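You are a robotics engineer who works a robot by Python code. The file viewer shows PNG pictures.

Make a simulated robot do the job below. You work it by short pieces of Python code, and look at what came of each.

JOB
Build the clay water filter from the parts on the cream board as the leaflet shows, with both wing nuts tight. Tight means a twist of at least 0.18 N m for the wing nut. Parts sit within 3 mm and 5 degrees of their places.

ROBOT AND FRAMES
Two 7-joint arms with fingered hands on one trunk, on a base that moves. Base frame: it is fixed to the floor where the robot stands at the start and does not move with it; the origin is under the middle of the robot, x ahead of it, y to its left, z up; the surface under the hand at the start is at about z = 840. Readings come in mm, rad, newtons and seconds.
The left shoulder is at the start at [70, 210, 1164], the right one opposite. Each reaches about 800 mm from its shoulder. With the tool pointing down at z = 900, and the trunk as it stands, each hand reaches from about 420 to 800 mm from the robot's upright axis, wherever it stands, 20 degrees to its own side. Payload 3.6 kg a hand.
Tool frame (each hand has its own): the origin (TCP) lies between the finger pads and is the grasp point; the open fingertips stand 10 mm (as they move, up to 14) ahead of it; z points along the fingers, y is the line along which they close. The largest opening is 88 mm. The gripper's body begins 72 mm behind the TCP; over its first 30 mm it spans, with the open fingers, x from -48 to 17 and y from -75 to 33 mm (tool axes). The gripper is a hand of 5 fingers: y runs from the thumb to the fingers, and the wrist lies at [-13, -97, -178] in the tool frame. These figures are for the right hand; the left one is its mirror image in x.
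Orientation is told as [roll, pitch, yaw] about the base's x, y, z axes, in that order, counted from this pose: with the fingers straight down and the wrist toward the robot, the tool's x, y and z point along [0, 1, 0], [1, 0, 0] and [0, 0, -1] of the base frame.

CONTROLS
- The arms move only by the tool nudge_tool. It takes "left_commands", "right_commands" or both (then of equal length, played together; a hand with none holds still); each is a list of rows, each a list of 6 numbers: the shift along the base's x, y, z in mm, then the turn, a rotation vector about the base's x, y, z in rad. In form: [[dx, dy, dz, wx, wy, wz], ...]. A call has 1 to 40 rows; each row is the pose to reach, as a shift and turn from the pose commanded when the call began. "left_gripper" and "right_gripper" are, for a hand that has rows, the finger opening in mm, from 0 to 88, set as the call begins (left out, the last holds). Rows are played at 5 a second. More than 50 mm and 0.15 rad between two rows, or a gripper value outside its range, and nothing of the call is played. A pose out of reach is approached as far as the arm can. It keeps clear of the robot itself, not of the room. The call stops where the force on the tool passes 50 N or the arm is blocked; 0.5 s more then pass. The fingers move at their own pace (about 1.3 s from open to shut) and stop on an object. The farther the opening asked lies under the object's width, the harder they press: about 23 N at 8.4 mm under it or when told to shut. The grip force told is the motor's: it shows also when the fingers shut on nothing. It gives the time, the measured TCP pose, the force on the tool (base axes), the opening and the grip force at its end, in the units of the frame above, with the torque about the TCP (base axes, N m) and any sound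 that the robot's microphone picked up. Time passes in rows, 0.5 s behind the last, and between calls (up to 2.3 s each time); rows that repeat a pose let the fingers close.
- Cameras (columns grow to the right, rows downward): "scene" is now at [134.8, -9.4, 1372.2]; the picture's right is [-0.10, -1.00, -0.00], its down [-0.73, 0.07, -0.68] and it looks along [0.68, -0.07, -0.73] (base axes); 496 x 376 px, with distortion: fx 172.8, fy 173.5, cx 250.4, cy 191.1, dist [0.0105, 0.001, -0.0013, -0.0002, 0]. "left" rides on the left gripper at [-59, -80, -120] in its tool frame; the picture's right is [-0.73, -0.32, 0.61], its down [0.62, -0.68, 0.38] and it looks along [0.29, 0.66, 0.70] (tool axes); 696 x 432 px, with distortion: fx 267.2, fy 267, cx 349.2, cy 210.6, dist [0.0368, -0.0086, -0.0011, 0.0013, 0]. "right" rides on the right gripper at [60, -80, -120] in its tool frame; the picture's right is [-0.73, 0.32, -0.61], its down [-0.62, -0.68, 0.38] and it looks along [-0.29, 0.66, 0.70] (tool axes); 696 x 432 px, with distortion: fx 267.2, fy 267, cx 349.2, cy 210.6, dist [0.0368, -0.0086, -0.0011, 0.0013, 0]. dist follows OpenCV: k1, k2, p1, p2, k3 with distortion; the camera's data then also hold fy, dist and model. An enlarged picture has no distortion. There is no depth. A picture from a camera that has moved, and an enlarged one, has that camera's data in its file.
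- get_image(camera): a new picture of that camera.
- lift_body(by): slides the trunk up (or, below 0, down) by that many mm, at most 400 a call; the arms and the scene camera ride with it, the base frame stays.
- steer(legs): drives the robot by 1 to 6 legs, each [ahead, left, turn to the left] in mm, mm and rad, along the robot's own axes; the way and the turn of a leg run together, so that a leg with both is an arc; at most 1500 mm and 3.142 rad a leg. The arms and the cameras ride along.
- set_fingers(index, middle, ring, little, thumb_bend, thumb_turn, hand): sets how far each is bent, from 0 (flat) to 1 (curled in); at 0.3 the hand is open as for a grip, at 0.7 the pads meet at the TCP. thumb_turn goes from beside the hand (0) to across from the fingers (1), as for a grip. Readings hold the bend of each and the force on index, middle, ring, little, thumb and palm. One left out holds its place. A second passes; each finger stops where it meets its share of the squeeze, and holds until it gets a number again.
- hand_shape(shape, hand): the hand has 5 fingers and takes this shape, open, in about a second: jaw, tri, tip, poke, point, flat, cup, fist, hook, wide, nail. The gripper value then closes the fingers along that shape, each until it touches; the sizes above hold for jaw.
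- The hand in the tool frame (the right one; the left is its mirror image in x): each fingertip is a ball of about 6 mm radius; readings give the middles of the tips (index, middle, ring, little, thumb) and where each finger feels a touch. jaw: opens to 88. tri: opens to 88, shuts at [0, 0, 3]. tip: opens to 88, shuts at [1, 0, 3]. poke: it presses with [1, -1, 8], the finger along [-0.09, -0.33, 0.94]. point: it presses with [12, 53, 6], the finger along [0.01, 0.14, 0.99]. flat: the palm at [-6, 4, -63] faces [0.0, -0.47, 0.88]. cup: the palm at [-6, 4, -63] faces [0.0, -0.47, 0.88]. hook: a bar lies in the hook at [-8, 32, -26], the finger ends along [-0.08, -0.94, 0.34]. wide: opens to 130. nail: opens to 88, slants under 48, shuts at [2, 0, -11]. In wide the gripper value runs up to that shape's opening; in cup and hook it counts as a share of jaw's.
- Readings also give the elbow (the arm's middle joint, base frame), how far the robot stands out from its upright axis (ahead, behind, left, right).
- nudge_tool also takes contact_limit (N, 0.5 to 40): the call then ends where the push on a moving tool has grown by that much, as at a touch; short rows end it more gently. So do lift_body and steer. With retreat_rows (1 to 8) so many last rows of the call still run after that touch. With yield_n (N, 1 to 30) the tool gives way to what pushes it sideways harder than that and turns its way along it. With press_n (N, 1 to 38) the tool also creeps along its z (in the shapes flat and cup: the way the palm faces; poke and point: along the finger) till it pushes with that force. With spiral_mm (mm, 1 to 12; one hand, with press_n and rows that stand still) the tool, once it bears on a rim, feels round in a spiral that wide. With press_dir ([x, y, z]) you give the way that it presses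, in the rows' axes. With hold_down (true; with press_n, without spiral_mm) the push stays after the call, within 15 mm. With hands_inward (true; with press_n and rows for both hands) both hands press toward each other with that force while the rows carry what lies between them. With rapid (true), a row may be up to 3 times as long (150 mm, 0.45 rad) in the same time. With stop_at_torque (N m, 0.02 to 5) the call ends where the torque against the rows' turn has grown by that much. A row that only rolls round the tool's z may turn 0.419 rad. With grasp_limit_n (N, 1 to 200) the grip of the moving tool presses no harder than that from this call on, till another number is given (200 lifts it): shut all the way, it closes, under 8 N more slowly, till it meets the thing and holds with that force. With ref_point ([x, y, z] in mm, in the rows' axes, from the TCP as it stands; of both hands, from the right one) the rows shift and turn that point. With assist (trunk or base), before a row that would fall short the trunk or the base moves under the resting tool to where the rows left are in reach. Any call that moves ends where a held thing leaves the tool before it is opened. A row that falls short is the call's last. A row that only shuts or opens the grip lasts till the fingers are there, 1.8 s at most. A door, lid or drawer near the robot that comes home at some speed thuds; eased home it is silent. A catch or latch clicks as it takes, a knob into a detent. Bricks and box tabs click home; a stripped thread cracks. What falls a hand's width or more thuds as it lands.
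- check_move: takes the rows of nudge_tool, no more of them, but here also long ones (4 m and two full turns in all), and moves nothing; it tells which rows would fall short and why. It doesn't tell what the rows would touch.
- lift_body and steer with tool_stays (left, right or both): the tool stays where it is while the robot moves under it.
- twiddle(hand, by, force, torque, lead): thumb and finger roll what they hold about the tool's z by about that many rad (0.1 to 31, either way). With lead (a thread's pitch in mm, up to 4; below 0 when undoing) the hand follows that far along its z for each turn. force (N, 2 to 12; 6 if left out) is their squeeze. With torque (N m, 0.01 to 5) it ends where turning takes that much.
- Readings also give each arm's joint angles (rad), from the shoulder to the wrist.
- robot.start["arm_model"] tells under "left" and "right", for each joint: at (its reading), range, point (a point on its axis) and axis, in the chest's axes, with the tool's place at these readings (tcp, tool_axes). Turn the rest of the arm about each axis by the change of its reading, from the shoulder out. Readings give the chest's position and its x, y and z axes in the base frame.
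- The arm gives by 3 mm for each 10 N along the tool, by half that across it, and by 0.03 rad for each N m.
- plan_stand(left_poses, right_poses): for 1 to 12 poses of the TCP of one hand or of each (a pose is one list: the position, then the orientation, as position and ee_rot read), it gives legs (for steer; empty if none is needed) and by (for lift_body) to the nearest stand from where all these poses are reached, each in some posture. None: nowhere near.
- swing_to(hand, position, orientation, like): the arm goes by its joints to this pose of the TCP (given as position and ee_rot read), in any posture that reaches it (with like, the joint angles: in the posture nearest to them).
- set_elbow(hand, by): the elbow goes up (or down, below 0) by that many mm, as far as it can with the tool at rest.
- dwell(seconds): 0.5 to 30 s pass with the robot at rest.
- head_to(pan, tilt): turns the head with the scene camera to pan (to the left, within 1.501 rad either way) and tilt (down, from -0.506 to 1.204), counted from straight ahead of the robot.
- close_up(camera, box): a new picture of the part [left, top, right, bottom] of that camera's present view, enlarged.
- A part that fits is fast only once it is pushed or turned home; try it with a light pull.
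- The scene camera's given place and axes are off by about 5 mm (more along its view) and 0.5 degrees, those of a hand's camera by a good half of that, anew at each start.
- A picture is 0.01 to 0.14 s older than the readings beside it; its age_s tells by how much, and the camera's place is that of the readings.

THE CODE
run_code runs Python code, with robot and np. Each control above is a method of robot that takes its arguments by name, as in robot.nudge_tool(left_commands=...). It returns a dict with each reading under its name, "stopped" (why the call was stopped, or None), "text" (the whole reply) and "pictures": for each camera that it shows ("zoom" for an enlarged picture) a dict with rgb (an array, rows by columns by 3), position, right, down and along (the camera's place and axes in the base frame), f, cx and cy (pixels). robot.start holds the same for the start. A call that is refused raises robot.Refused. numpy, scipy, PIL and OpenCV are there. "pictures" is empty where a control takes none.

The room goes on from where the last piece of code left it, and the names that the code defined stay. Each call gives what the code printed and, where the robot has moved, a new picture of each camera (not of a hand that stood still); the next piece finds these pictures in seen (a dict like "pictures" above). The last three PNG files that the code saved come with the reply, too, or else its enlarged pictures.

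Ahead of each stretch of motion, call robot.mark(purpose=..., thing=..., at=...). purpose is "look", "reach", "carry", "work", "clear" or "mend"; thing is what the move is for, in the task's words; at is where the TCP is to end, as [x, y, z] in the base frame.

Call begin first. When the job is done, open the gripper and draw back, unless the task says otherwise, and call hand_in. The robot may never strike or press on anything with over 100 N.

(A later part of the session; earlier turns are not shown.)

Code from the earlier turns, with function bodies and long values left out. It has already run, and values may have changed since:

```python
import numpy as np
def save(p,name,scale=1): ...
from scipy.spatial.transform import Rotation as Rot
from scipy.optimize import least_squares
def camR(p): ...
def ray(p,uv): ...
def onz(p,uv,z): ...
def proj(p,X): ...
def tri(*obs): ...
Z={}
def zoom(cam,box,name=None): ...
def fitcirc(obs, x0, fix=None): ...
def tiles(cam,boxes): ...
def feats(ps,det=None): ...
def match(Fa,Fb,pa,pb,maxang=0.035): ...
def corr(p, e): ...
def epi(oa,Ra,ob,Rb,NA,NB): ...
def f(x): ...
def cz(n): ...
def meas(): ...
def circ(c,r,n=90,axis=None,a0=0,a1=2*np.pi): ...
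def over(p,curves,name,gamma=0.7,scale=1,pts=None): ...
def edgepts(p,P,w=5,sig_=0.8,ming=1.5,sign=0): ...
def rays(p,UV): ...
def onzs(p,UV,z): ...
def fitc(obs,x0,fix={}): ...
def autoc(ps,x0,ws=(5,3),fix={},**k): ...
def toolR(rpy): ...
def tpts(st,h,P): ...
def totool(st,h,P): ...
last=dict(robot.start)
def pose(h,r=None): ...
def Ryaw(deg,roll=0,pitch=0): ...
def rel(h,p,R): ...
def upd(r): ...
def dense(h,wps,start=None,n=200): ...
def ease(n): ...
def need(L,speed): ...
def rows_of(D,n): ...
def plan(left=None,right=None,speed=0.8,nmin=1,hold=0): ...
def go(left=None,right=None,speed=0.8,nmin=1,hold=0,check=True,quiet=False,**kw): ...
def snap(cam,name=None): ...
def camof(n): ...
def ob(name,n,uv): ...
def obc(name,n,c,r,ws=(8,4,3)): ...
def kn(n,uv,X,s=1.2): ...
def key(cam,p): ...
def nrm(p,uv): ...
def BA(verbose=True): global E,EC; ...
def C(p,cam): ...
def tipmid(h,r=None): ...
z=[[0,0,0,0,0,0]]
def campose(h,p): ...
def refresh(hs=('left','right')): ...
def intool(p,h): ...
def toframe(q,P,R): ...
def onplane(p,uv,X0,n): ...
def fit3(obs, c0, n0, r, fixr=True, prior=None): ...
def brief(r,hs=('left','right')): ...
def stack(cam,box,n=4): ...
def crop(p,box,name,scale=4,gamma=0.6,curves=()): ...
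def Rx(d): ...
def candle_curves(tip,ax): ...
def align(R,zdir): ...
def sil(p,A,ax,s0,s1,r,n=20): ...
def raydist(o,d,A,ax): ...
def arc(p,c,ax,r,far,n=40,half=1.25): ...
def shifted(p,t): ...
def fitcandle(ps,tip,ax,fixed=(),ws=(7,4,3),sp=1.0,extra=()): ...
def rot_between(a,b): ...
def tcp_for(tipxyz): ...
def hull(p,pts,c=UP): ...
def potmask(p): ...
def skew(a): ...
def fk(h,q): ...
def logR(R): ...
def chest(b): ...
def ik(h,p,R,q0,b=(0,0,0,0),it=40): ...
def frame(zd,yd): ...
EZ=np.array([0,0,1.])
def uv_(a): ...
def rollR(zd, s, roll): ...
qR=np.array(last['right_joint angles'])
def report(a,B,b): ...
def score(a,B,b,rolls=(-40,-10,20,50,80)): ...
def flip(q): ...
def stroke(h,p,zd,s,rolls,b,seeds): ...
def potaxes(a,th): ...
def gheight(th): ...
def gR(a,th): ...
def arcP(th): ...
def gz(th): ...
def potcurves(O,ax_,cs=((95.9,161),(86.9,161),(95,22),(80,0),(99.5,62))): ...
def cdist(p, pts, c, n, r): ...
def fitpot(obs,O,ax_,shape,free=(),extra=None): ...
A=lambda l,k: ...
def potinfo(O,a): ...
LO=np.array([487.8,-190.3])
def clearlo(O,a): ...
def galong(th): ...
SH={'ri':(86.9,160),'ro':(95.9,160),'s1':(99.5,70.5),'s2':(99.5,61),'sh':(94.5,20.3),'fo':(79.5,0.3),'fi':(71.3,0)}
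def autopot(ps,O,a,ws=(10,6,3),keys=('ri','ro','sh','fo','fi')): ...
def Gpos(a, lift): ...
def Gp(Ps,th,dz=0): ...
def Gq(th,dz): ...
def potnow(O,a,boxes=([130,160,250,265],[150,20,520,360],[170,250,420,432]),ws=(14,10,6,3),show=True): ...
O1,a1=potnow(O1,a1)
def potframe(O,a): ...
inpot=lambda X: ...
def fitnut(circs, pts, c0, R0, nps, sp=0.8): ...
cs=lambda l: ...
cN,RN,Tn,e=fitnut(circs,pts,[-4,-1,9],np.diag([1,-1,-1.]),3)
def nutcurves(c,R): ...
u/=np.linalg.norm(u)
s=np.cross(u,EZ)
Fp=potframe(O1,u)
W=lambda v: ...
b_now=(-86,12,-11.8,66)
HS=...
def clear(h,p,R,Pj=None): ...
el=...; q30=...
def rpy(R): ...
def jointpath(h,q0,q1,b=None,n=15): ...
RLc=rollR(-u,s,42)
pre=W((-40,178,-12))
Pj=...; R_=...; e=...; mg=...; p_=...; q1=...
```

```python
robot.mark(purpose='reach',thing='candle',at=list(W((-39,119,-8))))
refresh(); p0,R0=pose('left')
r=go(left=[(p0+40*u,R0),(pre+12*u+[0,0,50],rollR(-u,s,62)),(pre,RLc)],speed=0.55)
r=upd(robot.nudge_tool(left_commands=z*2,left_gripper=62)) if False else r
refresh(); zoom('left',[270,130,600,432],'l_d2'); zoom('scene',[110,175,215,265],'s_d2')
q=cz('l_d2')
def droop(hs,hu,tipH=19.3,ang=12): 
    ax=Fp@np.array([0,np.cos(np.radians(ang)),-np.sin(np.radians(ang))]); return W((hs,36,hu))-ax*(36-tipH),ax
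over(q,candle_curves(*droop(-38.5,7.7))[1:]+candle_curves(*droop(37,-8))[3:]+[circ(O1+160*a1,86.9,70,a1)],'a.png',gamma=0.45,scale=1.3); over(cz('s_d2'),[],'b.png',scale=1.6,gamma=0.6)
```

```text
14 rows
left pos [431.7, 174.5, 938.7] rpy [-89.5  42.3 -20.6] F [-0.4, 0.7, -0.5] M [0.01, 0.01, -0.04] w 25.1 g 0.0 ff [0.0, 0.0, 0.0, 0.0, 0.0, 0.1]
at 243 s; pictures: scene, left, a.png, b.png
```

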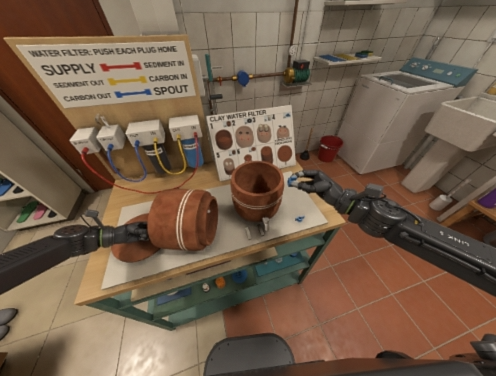

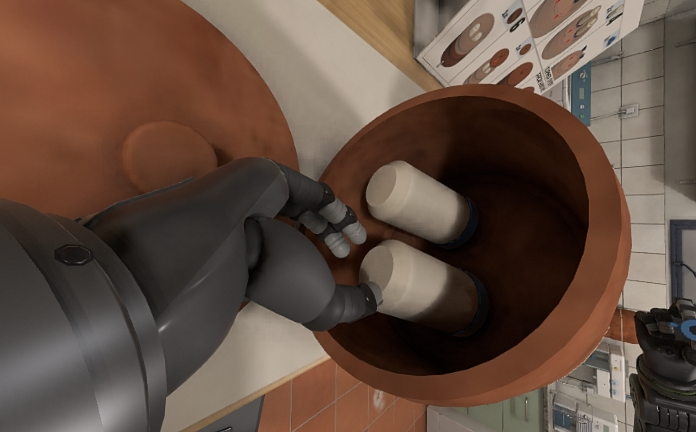

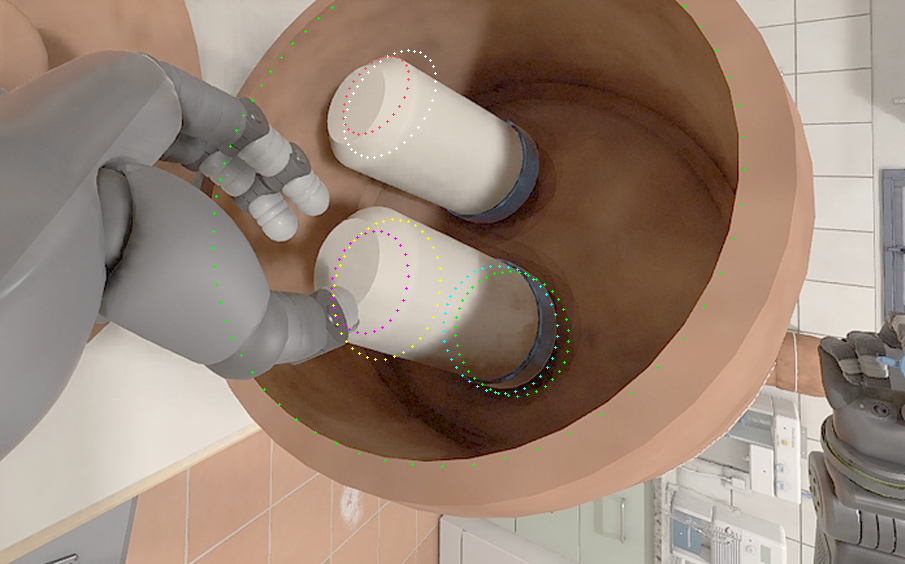

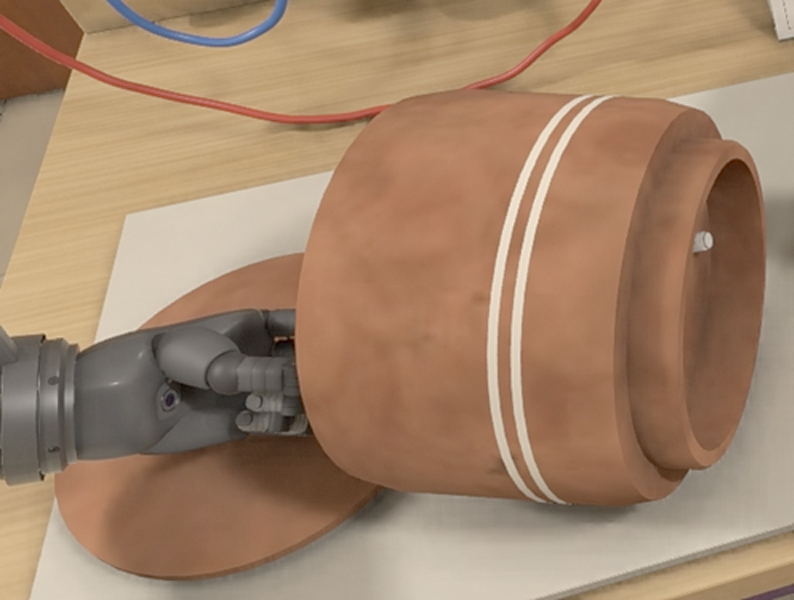

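```python
def regrim(q,O,a,r_=86.9,h=160,ws=(10,6,3),sp=2.0):
    t=np.zeros(3)
    for w in ws:
        e_=edgepts(shifted(q,t),circ(O+h*a,r_,90,a),w)
        t=least_squares(lambda t:np.r_[cdist(shifted(q,t),e_,O+h*a,a,r_)/0.5,t/sp],t,loss='cauchy',diff_step=None,x_scale=1).x
    return t
tq=regrim(q,O1,a1); print(tq); qs=shifted(q,tq)
def fitdome(qs,domepts,silpts,hole,tip0,ax0,cappts=()):
    def f(x):
        tip=x[:3]; ax=ax0+x[3]*s+x[4]*EZ; ax=ax/np.linalg.norm(ax); o,d=rays(qs,silpts)
        res=[cdist(qs,domepts,tip+125*ax,ax,17.8)/0.4,(raydist(o,d,tip,ax)-25)/0.4,np.cross(hole-tip,ax)/1.0]
        if len(cappts): res.append(cdist(qs,cappts,tip+30.5*ax,ax,27)/0.5)
        return np.concatenate(res)
    s_=least_squares(f,np.r_[tip0,0,0],x_scale=[1,1,1,.01,.01]); x=s_.x; ax=ax0+x[3]*s+x[4]*EZ; return x[:3],ax/np.linalg.norm(ax),round(float(np.sqrt(np.mean(s_.fun**2))),2)
inpot=lambda X:(np.array(X)-O1)@Fp
tN,aN,e=fitdome(qs,A([(347,221),(372,232),(379,260),(368,292),(316,275),(324,240)],1.3),A([(400,214),(490,260),(385,356),(450,374)],1.3),W((-38.5,36,7.7)),*droop(-38.5,7.7),cappts=A([(552,300),(556,340),(535,378)],1.3)); print(inpot(tN),aN@Fp,inpot(tN+125*aN),e)
tF,aF,e=fitdome(qs,A([(366,69),(383,80),(380,110),(348,135),(329,125),(338,88)],1.3),A([(420,66),(490,110),(370,174),(440,208)],1.3),W((37,36,-8)),*droop(37,-8),cappts=A([(538,160),(525,200),(490,222)],1.3)); print(inpot(tF),aF@Fp,inpot(tF+125*aF),e)
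over(qs,candle_curves(tN,aN)[1:]+candle_curves(tF,aF)[3:]+[circ(O1+160*a1,86.9,70,a1)],'a.png',gamma=0.45,scale=1.3)
```

```text
[-1.158 -1.047  1.034]
[-39.151  22.732  12.012] [ 0.022  0.962 -0.273] [-36.419 142.944 -22.143] 1.32
[36.592 20.288 -3.682] [-0.028  0.964 -0.265] [ 33.133 140.761 -36.837] 2.81
at 243 s; pictures: a.png
```

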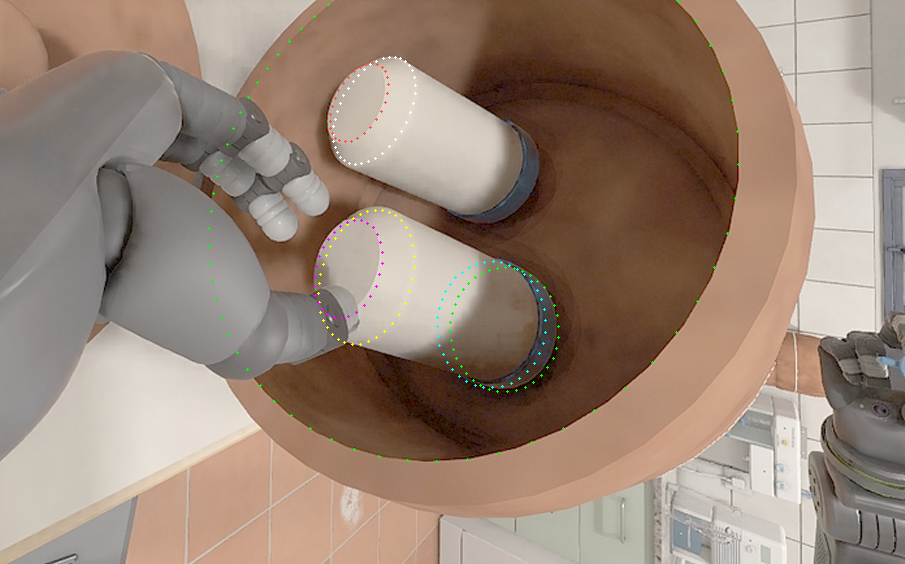

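```python
def tiltR(R,deg): return Rot.from_rotvec(-s*np.radians(deg)).as_matrix()@R
Rg=tiltR(RLc,4); print((Rg[:,2])@Fp)
g=tN+105*aN-tq+Rg@[0,1,0]
r=go(left=[(g+38*u-[0,0,4],Rg),(g,Rg)],left_gripper=66,speed=0.25,contact_limit=4)
if not r['stopped']:
    r=upd(robot.nudge_tool(left_commands=z*1,left_gripper=0,grasp_limit_n=23)); brief(r,['left'])
```

```text
[-0.    -0.998  0.07 ]
8 rows
STOPPED: stopped in row 4 (left hand): the force on the tool changed by as much as was asked; the commanded pose now lies on the row's line, as far along as the tool got
left pos [427.6, 159.8, 929.9] rpy [-94.5  42.1 -24. ] F [-0.9, -0.9, 2.7] M [0.12, -0.04, -0.02] w 68.3 g 0.1 ff [0.0, 0.0, 0.0, 2.9, 0.1, 0.0]
  | left_touch: [-, -, -, [44.5, 20.5, -70.3], -]
at 244 s; pictures: scene, left
```

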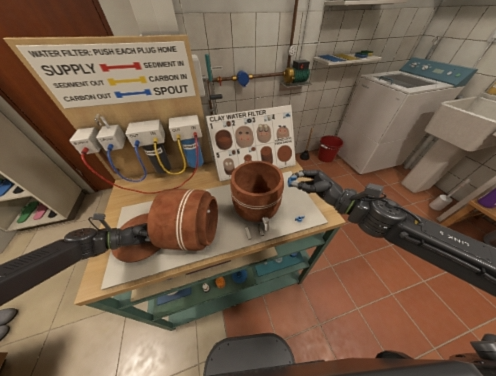

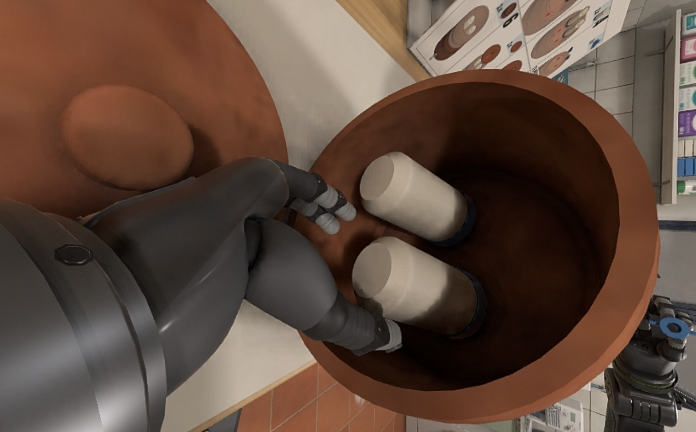

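```python
print('touch at',tpts(last,'left',[[44.5,20.5,-70.3]]))
Rg=tiltR(RLc,-2); g=tN+105*aN-tq+Rg@[0,1,0]+[0,0,2]
refresh(['left']); p0,R0=pose('left')
r=go(left=[(p0+[0,0,6]-4*u,Rg),(g+16*u+[0,0,1],Rg),(g,Rg)],left_gripper=70,speed=0.2,contact_limit=5)
if not r['stopped']:
    r=upd(robot.nudge_tool(left_commands=z*1,left_gripper=0,grasp_limit_n=23)); brief(r,['left'])
```

```text
touch at [[438.051 228.062 879.168]]
9 rows
left pos [414.9, 124.0, 935.0] rpy [-88.3  41.7 -19.8] F [0.0, -0.1, 0.0] M [0.03, 0.0, 0.0] w 72.3 g 0.0 ff [0.1, 0.0, 0.1, 0.0, 0.0, 0.0]
left pos [414.5, 123.9, 935.5] rpy [-88.5  41.7 -20.1] F [-1.1, -0.9, 2.0] M [-0.12, 0.01, -0.09] w 45.2 g 23.5 ff [9.7, 9.1, 0.0, 0.1, 20.1, 0.0]
  | left_touch: [[-6.2, 24.9, 3.0], [7.5, 27.3, 2.4], -, -, [-0.2, -26.1, 3.5]]
at 249 s; pictures: scene, left
```

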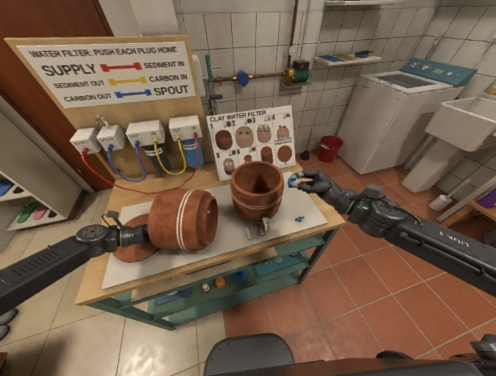

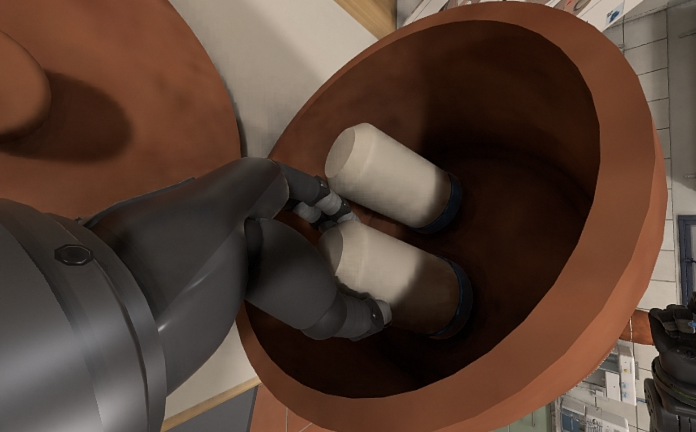

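```python
robot.mark(purpose='work',thing='candle',at=list(W((-38.5,120,7.7))))
refresh(['left']); p0,R0=pose('left')
d1=Fp@np.array([-1.0,1.5,12]); d2=Fp@np.array([-1.6,0.5,23.0])
r=go(left=[(p0+d1,tiltR(R0,-3.5)),(p0+d2,tiltR(R0,-7))],speed=0.14,hold=2)
r=upd(robot.nudge_tool(left_commands=z*9,press_n=3,press_dir=list(-u))); brief(r,['left']); print('F in pot',np.array(r['left_contact_force'])@Fp)
refresh(); zoom('left',[270,100,620,432],'l_d3'); zoom('right',[255,325,371,415],'r_st2')
q=cz('l_d3'); over(shifted(q,tq),candle_curves(W((-38.5,15,7.7)),u)[1:]+[circ(O1+160*a1,86.9,70,a1)],'a.png',gamma=0.45,scale=1.3); over(cz('r_st2'),[circ(W((-38.5,15,7.7)),4,12,u),circ(O1,71.3,70,u)],'b.png',gamma=0.5)
```

```text
10 rows
left pos [415.4, 126.1, 957.3] rpy [-78.8  41.4 -13.5] F [2.0, -0.1, -3.2] M [0.19, -0.09, 0.16] w 39.2 g 23.1 ff [11.1, 11.9, 0.0, 0.1, 19.9, 0.0]
  | left_touch: [[-7.7, 23.8, 3.7], [7.3, 25.6, 1.8], -, -, [1.0, -26.1, 2.9]]
left pos [414.0, 122.7, 958.0] rpy [-78.9  41.3 -13.6] F [2.4, 1.5, -2.4] M [0.17, -0.01, 0.17] w 39.3 g 22.6 ff [11.0, 11.9, 0.1, 0.0, 20.4, 0.1]
  | left_touch: [[-7.1, 23.8, 2.6], [8.3, 26.1, 2.2], -, -, [0.3, -26.2, 2.8]]
F in pot [ 1.699  2.264 -2.4  ]
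at 254 s; pictures: scene, left, a.png, b.png
```

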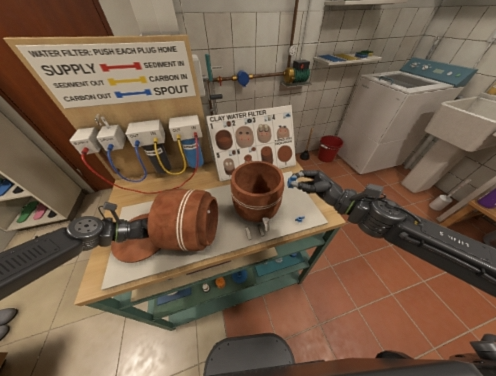

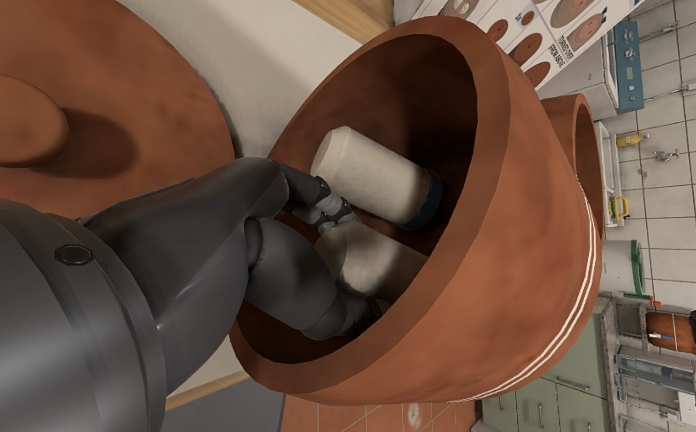

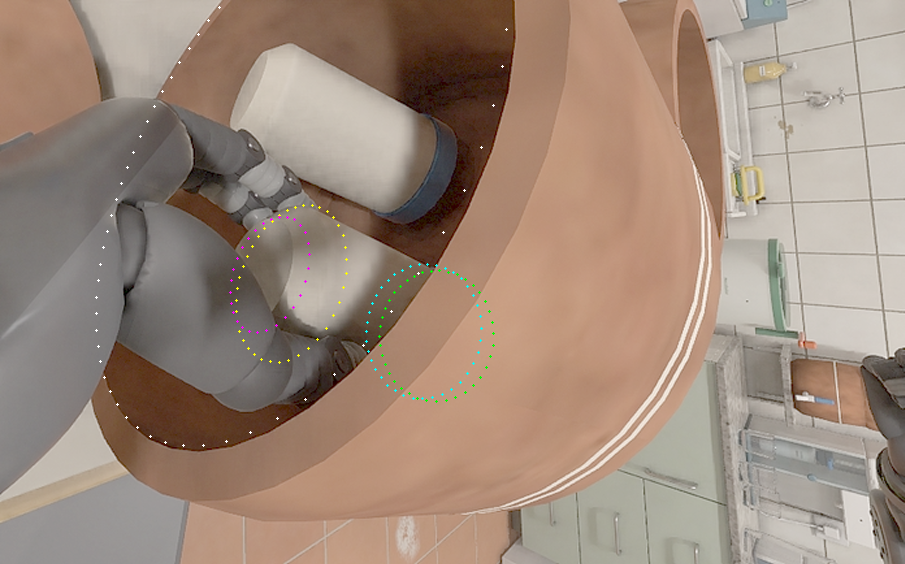

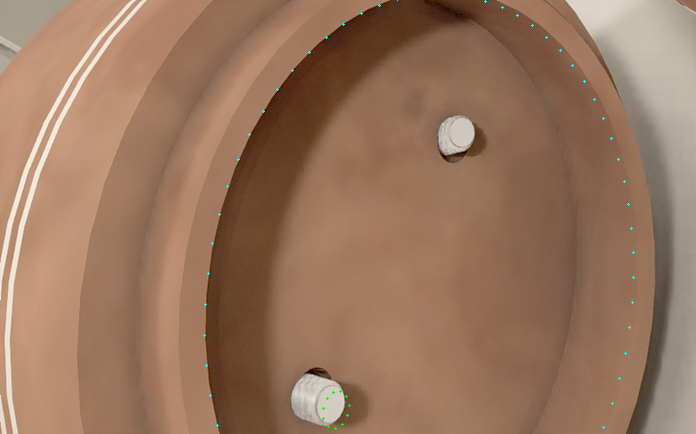

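```python
robot.mark(purpose='carry',thing='wing nut',at=list(W((-38.5,5,7.7))))
R_=rollR(u,s,-25)
r=upd(robot.swing_to(hand='right',position=[295,-100,1050],orientation=list(rpy(R_)),like=[-0.2,0.54,-0.4,2.22,2.24,-0.18,-0.58])); brief(r); print(r['right_joint angles'])
refresh()
def nutR(roll,axis=None):
    # tool orientation that puts the held nut's axis on the stem's
    R=rollR(u if axis is None else axis,s,roll); return R@rot_between(-RN[:,2],[0,0,1])
R_=nutR(-45); tipS=W((-38.8,16.3,7.2))
p0,R0=pose('left')
r=go(right=[(tipS-75*u+[0,0,25]-R_@cN,nutR(-38)),(tipS-30*u-R_@cN,R_)],left=[(p0,Rot.from_rotvec(np.radians(3.5)*np.array([0.68,-0.2,0.7])).as_matrix()@R0)],speed=0.45,hold=2)
print(r['right_joint angles'],r['right_elbow'])
```

```text
left pos [413.6, 122.8, 957.7] rpy [-79.   41.3 -13.8] F [2.3, 0.8, -1.8] M [0.17, -0.04, 0.15] w 39.1 g 22.4 ff [11.4, 12.2, 0.1, 0.0, 21.2, 0.0]
right pos [295.1, -98.7, 1050.1] rpy [ 89.8 -25.  -20.9] F [0.2, 0.1, -0.6] M [-0.01, 0.02, -0.02] w 6.2 g 17.8 ff [5.1, 12.1, 0.0, 0.0, 17.1, 0.1]
  | left_touch: [[-7.4, 25.5, 2.6], [8.3, 26.6, 2.4], -, -, [0.2, -25.3, 2.4]] / right_touch: [[7.1, 1.0, 2.3], [-7.0, 5.7, 4.5], -, -, [1.7, -8.0, 2.0]]
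[0.461, 0.993, -1.243, 2.232, 1.497, 0.557, 0.426]
11 rows
left pos [413.6, 122.2, 958.4] rpy [-75.8  41.   -9.2] F [-0.2, 1.4, -1.7] M [0.03, 0.0, 0.0] w 39.2 g 22.9 ff [12.2, 11.2, 0.0, 0.0, 22.1, 0.0]
right pos [355.4, -11.8, 962.2] rpy [ 93.7 -44.5 -25.2] F [-0.5, -0.1, 0.3] M [-0.01, 0.01, 0.02] w 6.7 g 18.1 ff [4.5, 14.8, 0.0, 0.0, 17.6, 0.0]
  | left_touch: [[-6.5, 24.8, 3.1], [7.4, 27.1, 1.8], -, -, [0.2, -25.9, 3.4]] / right_touch: [[5.8, 0.0, 2.1], [-8.0, 6.4, 3.0], -, -, [0.8, -9.8, 2.7]]
[0.545, 0.504, -1.414, 1.588, 0.991, 0.843, 0.562] [61.3, -356.6, 991.9]
at 259 s; pictures: scene, right, left
```

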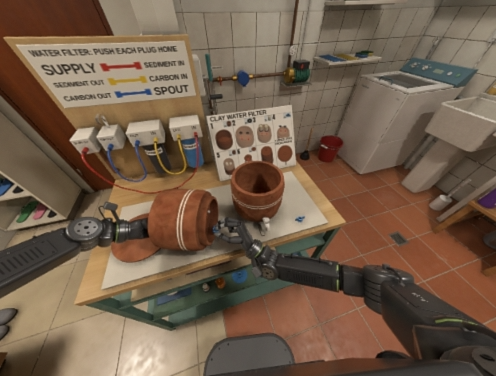

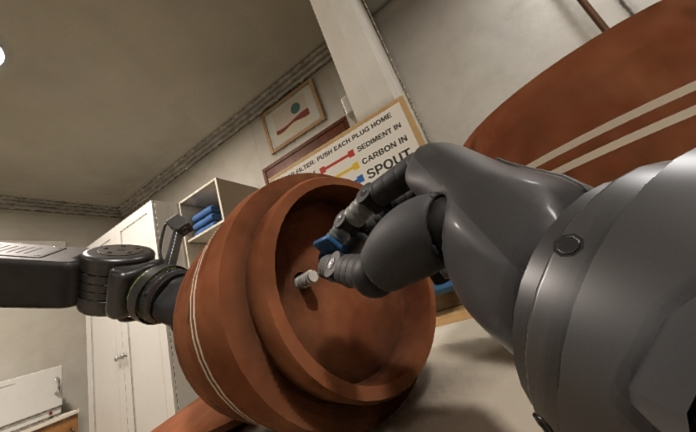

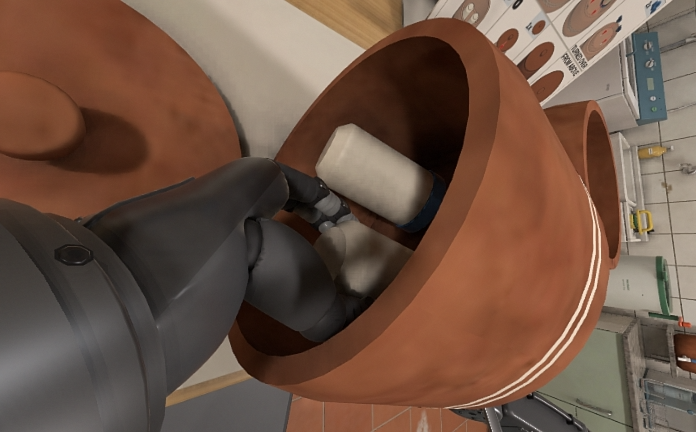

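```python
refresh(); print(last['right_fingertips'])
zoom('right',[270,215,386,305],'r_i1'); zoom('scene',[180,195,263,257],'s_i1'); zoom('right',[165,165,445,432],'r_i1w')
P,R=pose('right'); cw=lambda: [P+np.array(c)@R.T for c in nutcurves(cN,RN)]
over(cz('r_i1'),cw()+[circ(tipS,4,12,u)],'a.png',gamma=0.5,scale=1.3); crop(cz('s_i1'),[130,100,400,320],'b.png',scale=3.3,gamma=0.55,curves=cw()); over(cz('r_i1w'),potcurves(O1,a1,[SH[k] for k in ('sh','fo','fi')]),'c.png',gamma=0.5)
```

```text
[[6.5, 3.2, 2.3], [-7.4, 9.1, 2.7], [-20.0, -4.4, -54.9], [-31.0, -5.4, -59.3], [1.6, -11.5, 2.7]]
at 259 s; pictures: a.png, b.png, c.png
```

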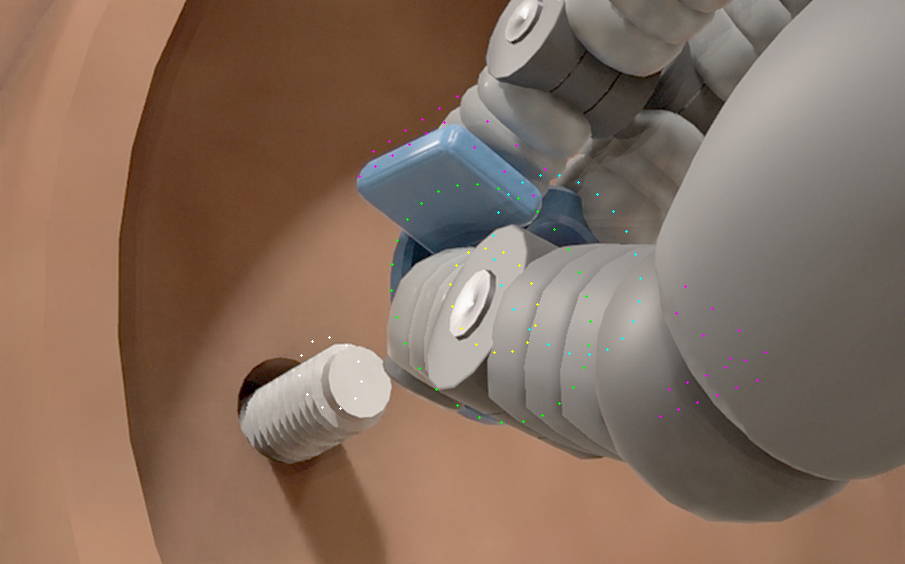

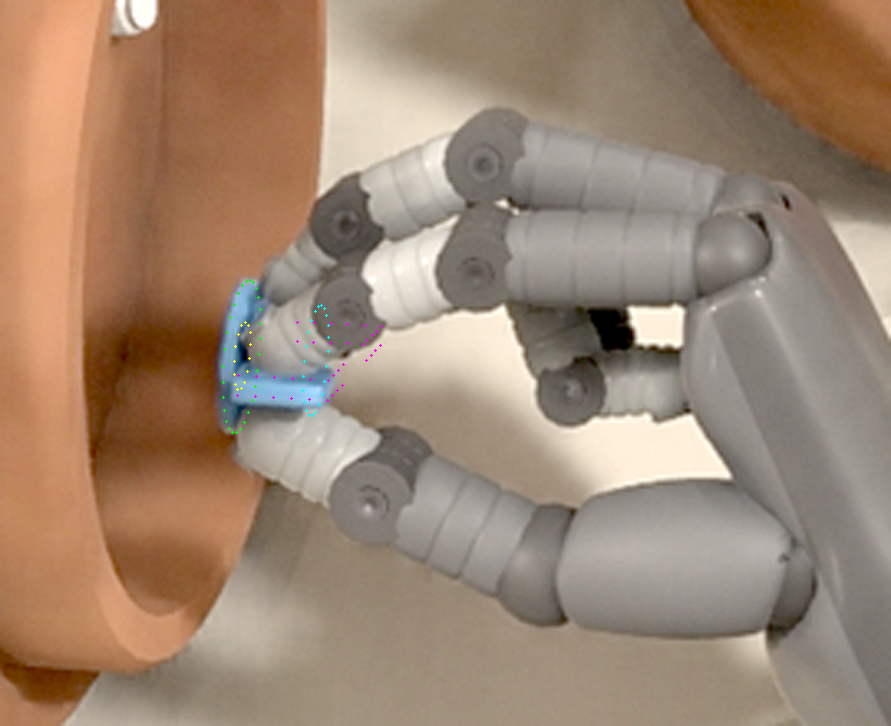

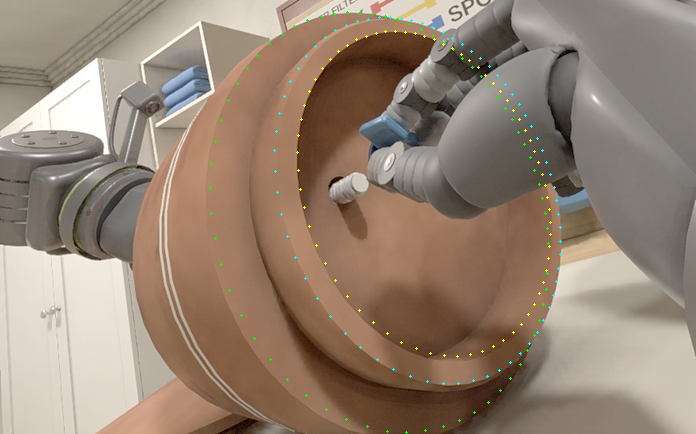

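```python
def regfoot(q,O,a,ws=(8,5,3),sp=1.5):
    t=np.zeros(3)
    for w in ws:
        es=[(edgepts(shifted(q,t),circ(O+h*a,r_,90,a),w),r_,h) for r_,h in ((71.3,0),(79.5,0.3))]
        t=least_squares(lambda t:np.concatenate([cdist(shifted(q,t),e_,O+h*a,a,r_)/0.5 for e_,r_,h in es if len(e_)]+[t/sp]),t,loss='cauchy').x
    return t
tA=regfoot(cz('r_st2'),O1,a1); tB=regfoot(cz('r_i1w'),O1,a1); print(tA,tB)
qa,qb=shifted(cz('r_st2'),tA),shifted(cz('r_i1'),tB)
X,e=tri((qa,(330,405)),(qb,np.array([359.5,382.5])/1.3)); print('tip',inpot(X),e)
hb=A([(240,395),(248,372),(275,358),(298,360)],1.3); ha=[(305,373),(317,368),(329,374)]
def fh(x): return np.r_[cdist(qb,hb,W(x),u,6.05),cdist(qa,ha,W(x),u,6.05)]
xh=least_squares(fh,[-38.5,30,7.7]).x; print('hole',xh,fh(xh).round(2))
sp_=A([(250,394),(290,370),(325,349),(300,462),(335,445),(370,428)],1.3); sa=[(300,375),(325,381),(295,415),(320,425)]
def fa(x):
    ax=Fp@np.array([x[0],1,x[1]]); ax/=np.linalg.norm(ax); return np.r_[raydist(*rays(qb,sp_),X+Fp@[x[2],0,x[3]],ax)-5,raydist(*rays(qa,sa),X+Fp@[x[2],0,x[3]],ax)-5,x[2:]*2]
xa=least_squares(fa,np.zeros(4)).x; print('stem slope',xa,fa(xa).round(2))
pr=intool(Z['r_i1'],'right'); psn=toframe(cz('s_i1'),P,R); cs=lambda l:np.array(l)/3.3+[130,100]-0.35
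circs=[(0,pr,A([(398,235),(390,275),(392,295),(480,422),(499,422)],1.3),12,1.0),(1,psn,cs([(246,279),(228,310),(218,365),(219,410),(227,430)]),12,0.6)]
pts=[(0,pr,np.array([450,134])/1.3,(19.5,0,18),0.5),(0,pr,np.array([366,181])/1.3,(19.5,0,4.6),0.5),(0,pr,np.array([535,200])/1.3,(9.3,0,18),0.8),(1,psn,cs((238,389)),(19.5,0,4.6),0.6),(1,psn,cs((321,396)),(19.5,0,18),0.6)]
cN2,RN2,Tn,e=fitnut(circs,pts,cN,RN,2); print(cN2,RN2,Tn,e,sep='\n')
over(pr,nutcurves(cN2,RN2),'a.png',gamma=0.5,scale=1.3); crop(shifted(psn,Tn[0]),[130,100,400,320],'b.png',scale=3.3,gamma=0.55,curves=nutcurves(cN2,RN2))
print('nut in pot',inpot(P+tB+R@cN2),'axis',-(R@RN2[:,2])@Fp)
print(robot.check_move(right_commands=[rel('right',X-nutR(ro)@cN2,nutR(ro)) for ro in range(-45,91,15)])['text'])
```

```text
[-2.104 -0.449  1.286] [0.517 0.52  0.527]
tip [-37.926  16.654   7.235] [2.6, 2.6]
hole [-37.75   29.579   6.759] [-0.55 -0.26 -0.17  0.21  0.45 -0.21 -0.7 ]
stem slope [-0.044 -0.122  0.006 -0.767] [ 0.01 -0.66 -1.22 -0.34  0.38  1.07 -0.01 -0.91 -0.68  0.76  0.01 -1.53]
[-5.445 -1.757 12.332]
[[ 0.998 -0.035 -0.044]
 [-0.034 -0.999  0.023]
 [-0.044 -0.021 -0.999]]
[[-0.033  0.009  0.066]]
0.4039507924817633
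nut in pot [-37.677 -11.277   6.958] axis [-0.023  0.998  0.062]
every row is in reach
right fingertips at the last pose, as now bent (base frame): [[379.0, 11.0, 955.0], [366.0, 17.0, 949.0], [334.0, -32.0, 965.0], [323.0, -32.0, 966.0], [375.0, 14.0, 970.0]]
at 259 s; pictures: scene, a.png, b.png
```

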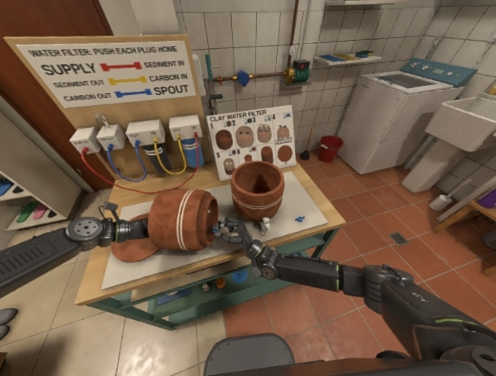

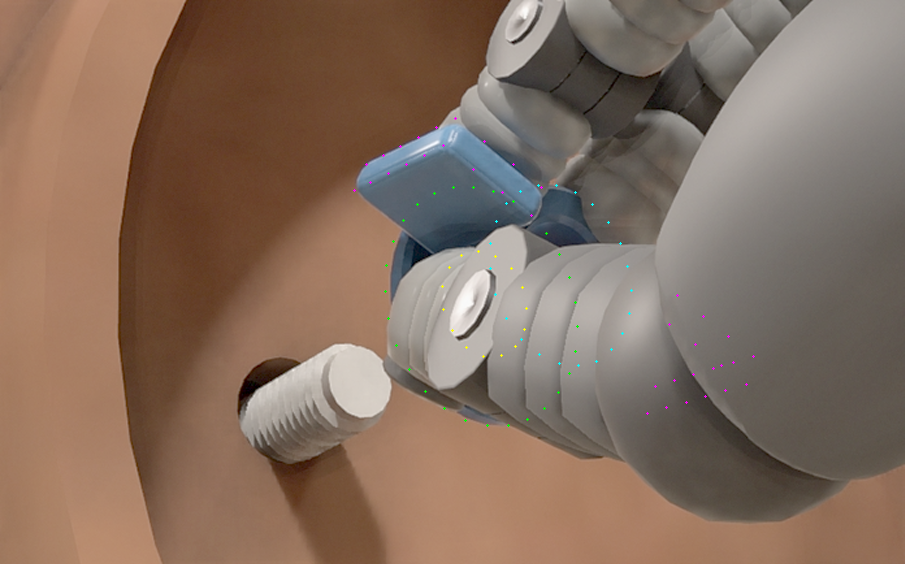

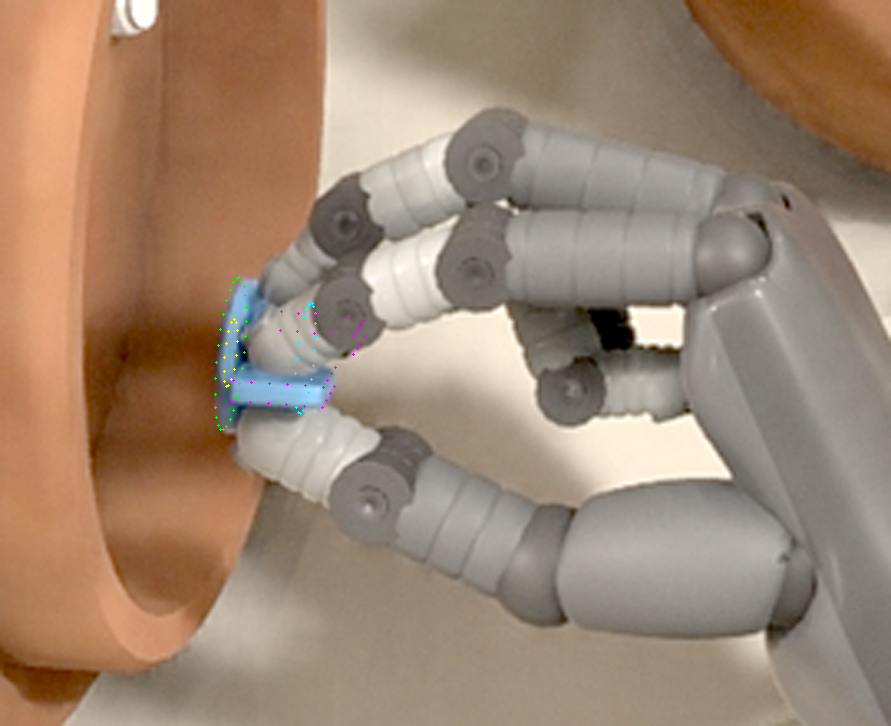

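```python
tp_=A([(328,372),(340,350),(358,346),(380,356),(391,385),(380,412),(360,419),(338,403)],1.3)
for hh in (14.5,16,17.5):
    X=onplane(qb,[np.array([359.5,382.5])/1.3],O1+hh*u,u)[0]
    def fa(x):
        ax=Fp@np.array([x[0],1,x[1]]); ax/=np.linalg.norm(ax); return np.r_[raydist(*rays(qb,sp_),X,ax)-x[2],(inpot(X+ax*(29.6-hh))[[0,2]]-xh[[0,2]])/4]
    xa=least_squares(fa,[0,0,5]).x; print(hh,inpot(X),'r',np.linalg.norm(onplane(qb,tp_,X,u)-X,axis=1).mean().round(2),'slope',xa,'at hole',inpot(X)+(29.6-hh)*np.array([xa[0],1,xa[1]]))
hh_=onplane(qb,hb,O1+29.6*u,u); print('hole this view',least_squares(lambda x:cdist(qb,hb,W((x[0],29.6,x[1])),u,6.05),[-38,7]).x)
crop(stack('right',[250,245,366,317]),[200,120,480,330],'a.png',scale=3.2,gamma=1.0)
```

```text
14.5 [-36.83   14.5     5.579] r 4.03 slope [-0.033 -0.02   4.886] at hole [-37.335  29.6     5.27 ]
16 [-35.801  16.      5.767] r 4.07 slope [-0.112 -0.037  4.903] at hole [-37.327  29.6     5.267]
17.5 [-34.772  17.5     5.954] r 4.11 slope [-0.214 -0.058  4.919] at hole [-37.362  29.6     5.254]
hole this view [-37.22    6.635]
at 259 s; pictures: a.png
```

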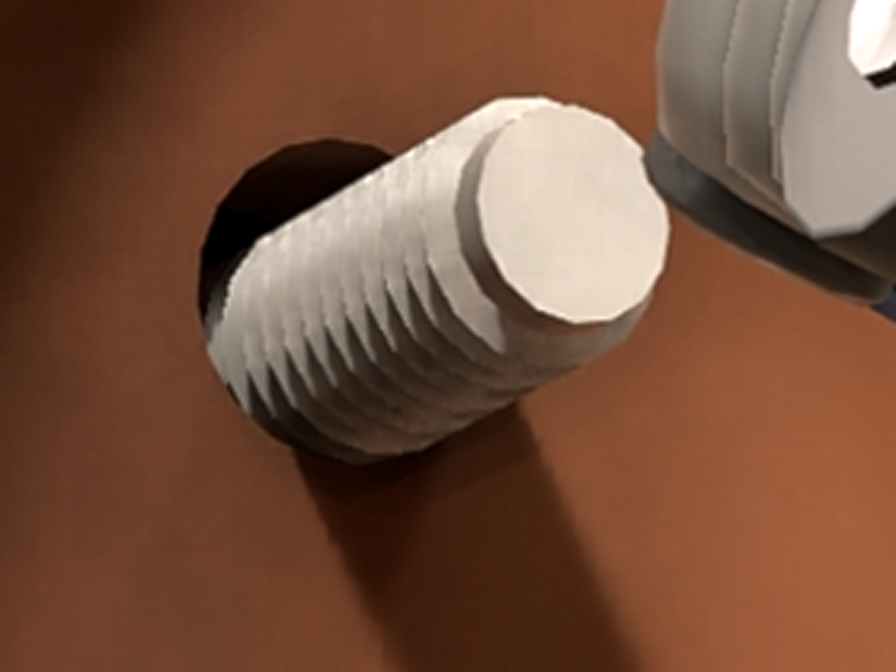

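```python
tipS=W((-37.0,14.5,5.5))
nax=-(R@RN2[:,2]); dR=rot_between(nax,u+0.3*(nax-u)); Rn=dR@R
cNow=P+tB+R@cN2
def tcpN(X,R_): return X-R_@cN2-tB
r=go(right=[(tcpN(tipS-4*u,Rn),Rn)],speed=0.16,contact_limit=3)
rows=[list(u*d)+[0,0,0] for d in np.arange(1.5,12.1,1.5)]
r=upd(robot.nudge_tool(right_commands=rows,contact_limit=2.5)); brief(r)
refresh(); P,R=pose('right'); print('nut',inpot(P+tB+R@cN2),'FR',np.array(r['right_contact_force'])@Fp,'FL',np.array(r['left_contact_force'])@Fp)
zoom('right',[270,215,386,305],'r_i2'); zoom('scene',[180,195,263,257],'s_i2'); zoom('right',[165,165,445,432],'r_i2w')
over(intool(Z['r_i2'],'right'),nutcurves(cN2,RN2),'a.png',gamma=0.5,scale=1.3); crop(cz('s_i2'),[130,100,400,320],'b.png',scale=3.3,gamma=0.55)
```

```text
5 rows
right pos [362.2, 9.0, 962.9] rpy [ 90.1 -44.7 -23.8] F [0.1, -0.5, -0.9] M [0.0, 0.01, -0.03] w 6.1 g 17.8 ff [3.5, 14.5, 0.0, 0.0, 17.1, 0.0]
  | right_touch: [[5.2, -2.2, 1.1], [-7.5, 5.9, 3.2], -, -, [-2.0, -8.9, 1.8]]
left pos [411.9, 121.5, 957.4] rpy [-75.8  41.   -9.2] F [0.5, 0.8, -1.0] M [0.06, -0.06, -0.01] w 38.9 g 23.0 ff [12.0, 10.5, 0.1, 0.0, 21.9, 0.1]
right pos [368.9, 19.7, 962.9] rpy [ 90.  -44.7 -23.8] F [-0.6, 0.9, 0.1] M [-0.04, -0.02, -0.03] w 6.7 g 17.8 ff [4.1, 14.2, 0.0, 0.0, 17.7, 0.0]
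  | left_touch: [[-6.1, 24.9, 2.6], [7.8, 26.1, 3.5], -, -, [-1.3, -25.1, 2.7]] / right_touch: [[4.3, -2.2, 0.8], [-7.2, 6.4, 2.5], -, -, [-1.5, -8.9, 1.4]]
nut [-36.079  22.784   6.852] FR [-0.884  0.624  0.1  ] FL [ 0.178  0.926 -1.   ]
at 263 s; pictures: scene, right, a.png, b.png
```

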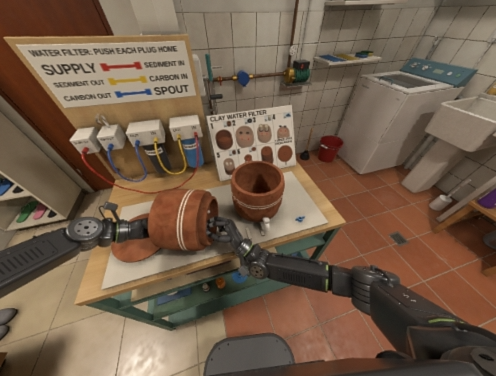

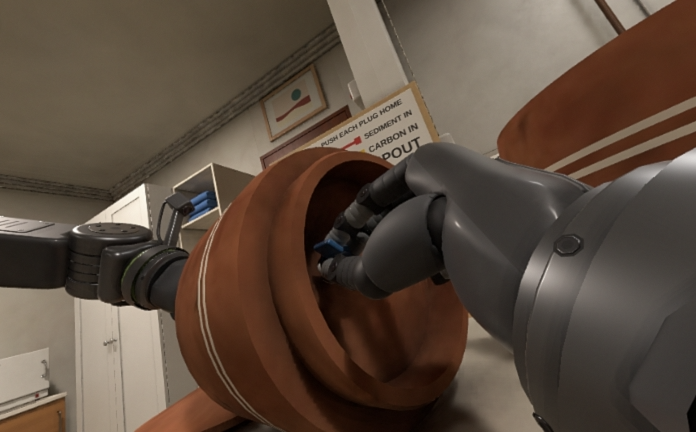

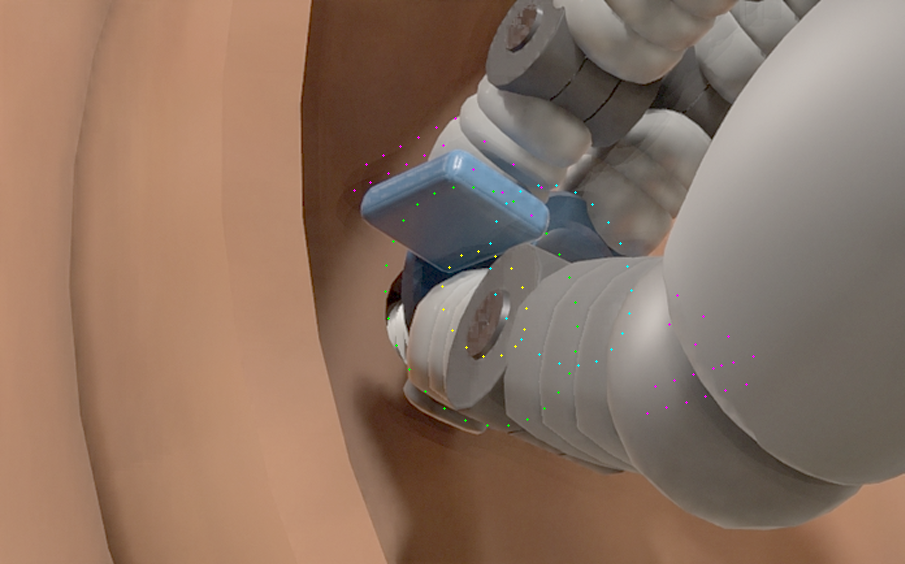

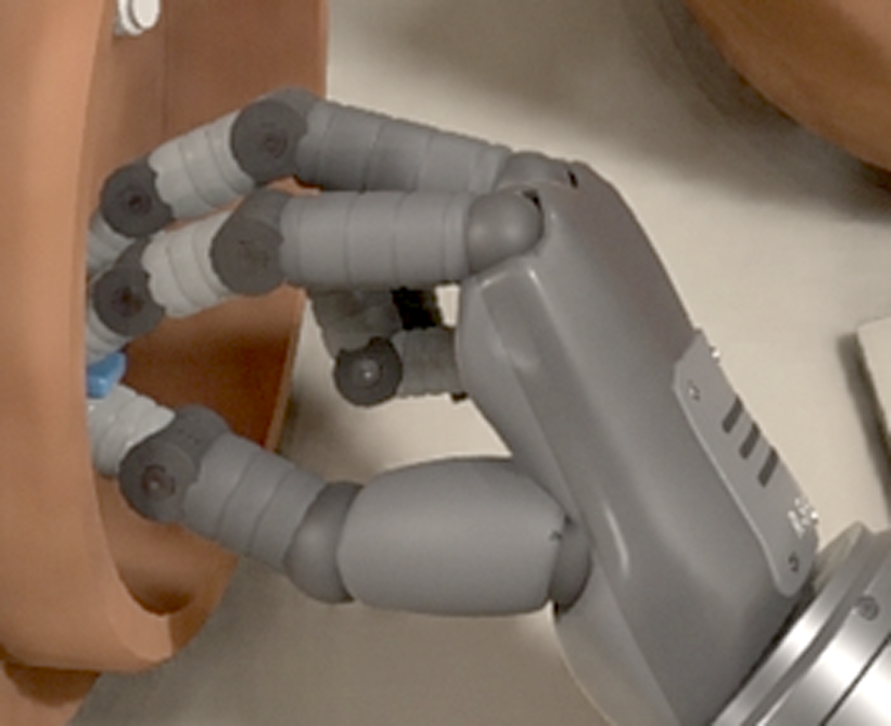

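```python
robot.mark(purpose='work',thing='wing nut',at=list(W((-37,17,7))))
rows=[list(u*d)+[0,0,0] for d in np.arange(1,10.1,1)]
r=upd(robot.nudge_tool(right_commands=rows,contact_limit=2.5)); brief(r)
refresh(); P,R=pose('right'); print('nut',inpot(P+tB+R@cN2),'FR',np.array(r['right_contact_force'])@Fp,'FL',np.array(r['left_contact_force'])@Fp)
zoom('right',[270,215,386,305],'r_i3'); zoom('right',[165,140,470,432],'r_i3w'); tB3=regfoot(cz('r_i3w'),O1,a1); print(tB3,inpot(P+tB3+R@cN2))
over(shifted(cz('r_i3'),tB3),[circ(W((-37.2,29.6,6.6)),6.05,24,u)],'a.png',gamma=0.45,scale=1.3)
```

```text
STOPPED: stopped in row 5 (right hand): the force on the tool changed by as much as was asked; the commanded pose now lies on the row's line, as far along as the tool got
left pos [411.9, 121.5, 957.5] rpy [-75.7  41.   -9.2] F [-0.2, -1.7, -0.8] M [0.07, 0.01, 0.02] w 38.9 g 22.4 ff [11.2, 10.7, 0.0, 0.0, 21.4, 0.0]
right pos [367.6, 23.4, 962.2] rpy [ 90.  -44.7 -23.7] F [0.3, 2.0, 0.9] M [0.01, 0.0, 0.04] w 6.8 g 17.8 ff [4.4, 13.8, 0.0, 0.0, 17.8, 0.0]
  | left_touch: [[-6.7, 25.1, 2.7], [8.1, 26.5, 2.4], -, -, [0.0, -25.5, 3.2]] / right_touch: [[5.1, -1.0, 1.3], [-7.7, 5.4, 3.1], -, -, [-1.6, -9.1, 1.9]]
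nut [-36.074  26.109   6.746] FR [-0.44   1.974  0.9  ] FL [ 0.426 -1.658 -0.8  ]
[-0.074  0.615  0.452] [-36.659  25.985   6.672]
at 265 s; pictures: scene, right, a.png
```

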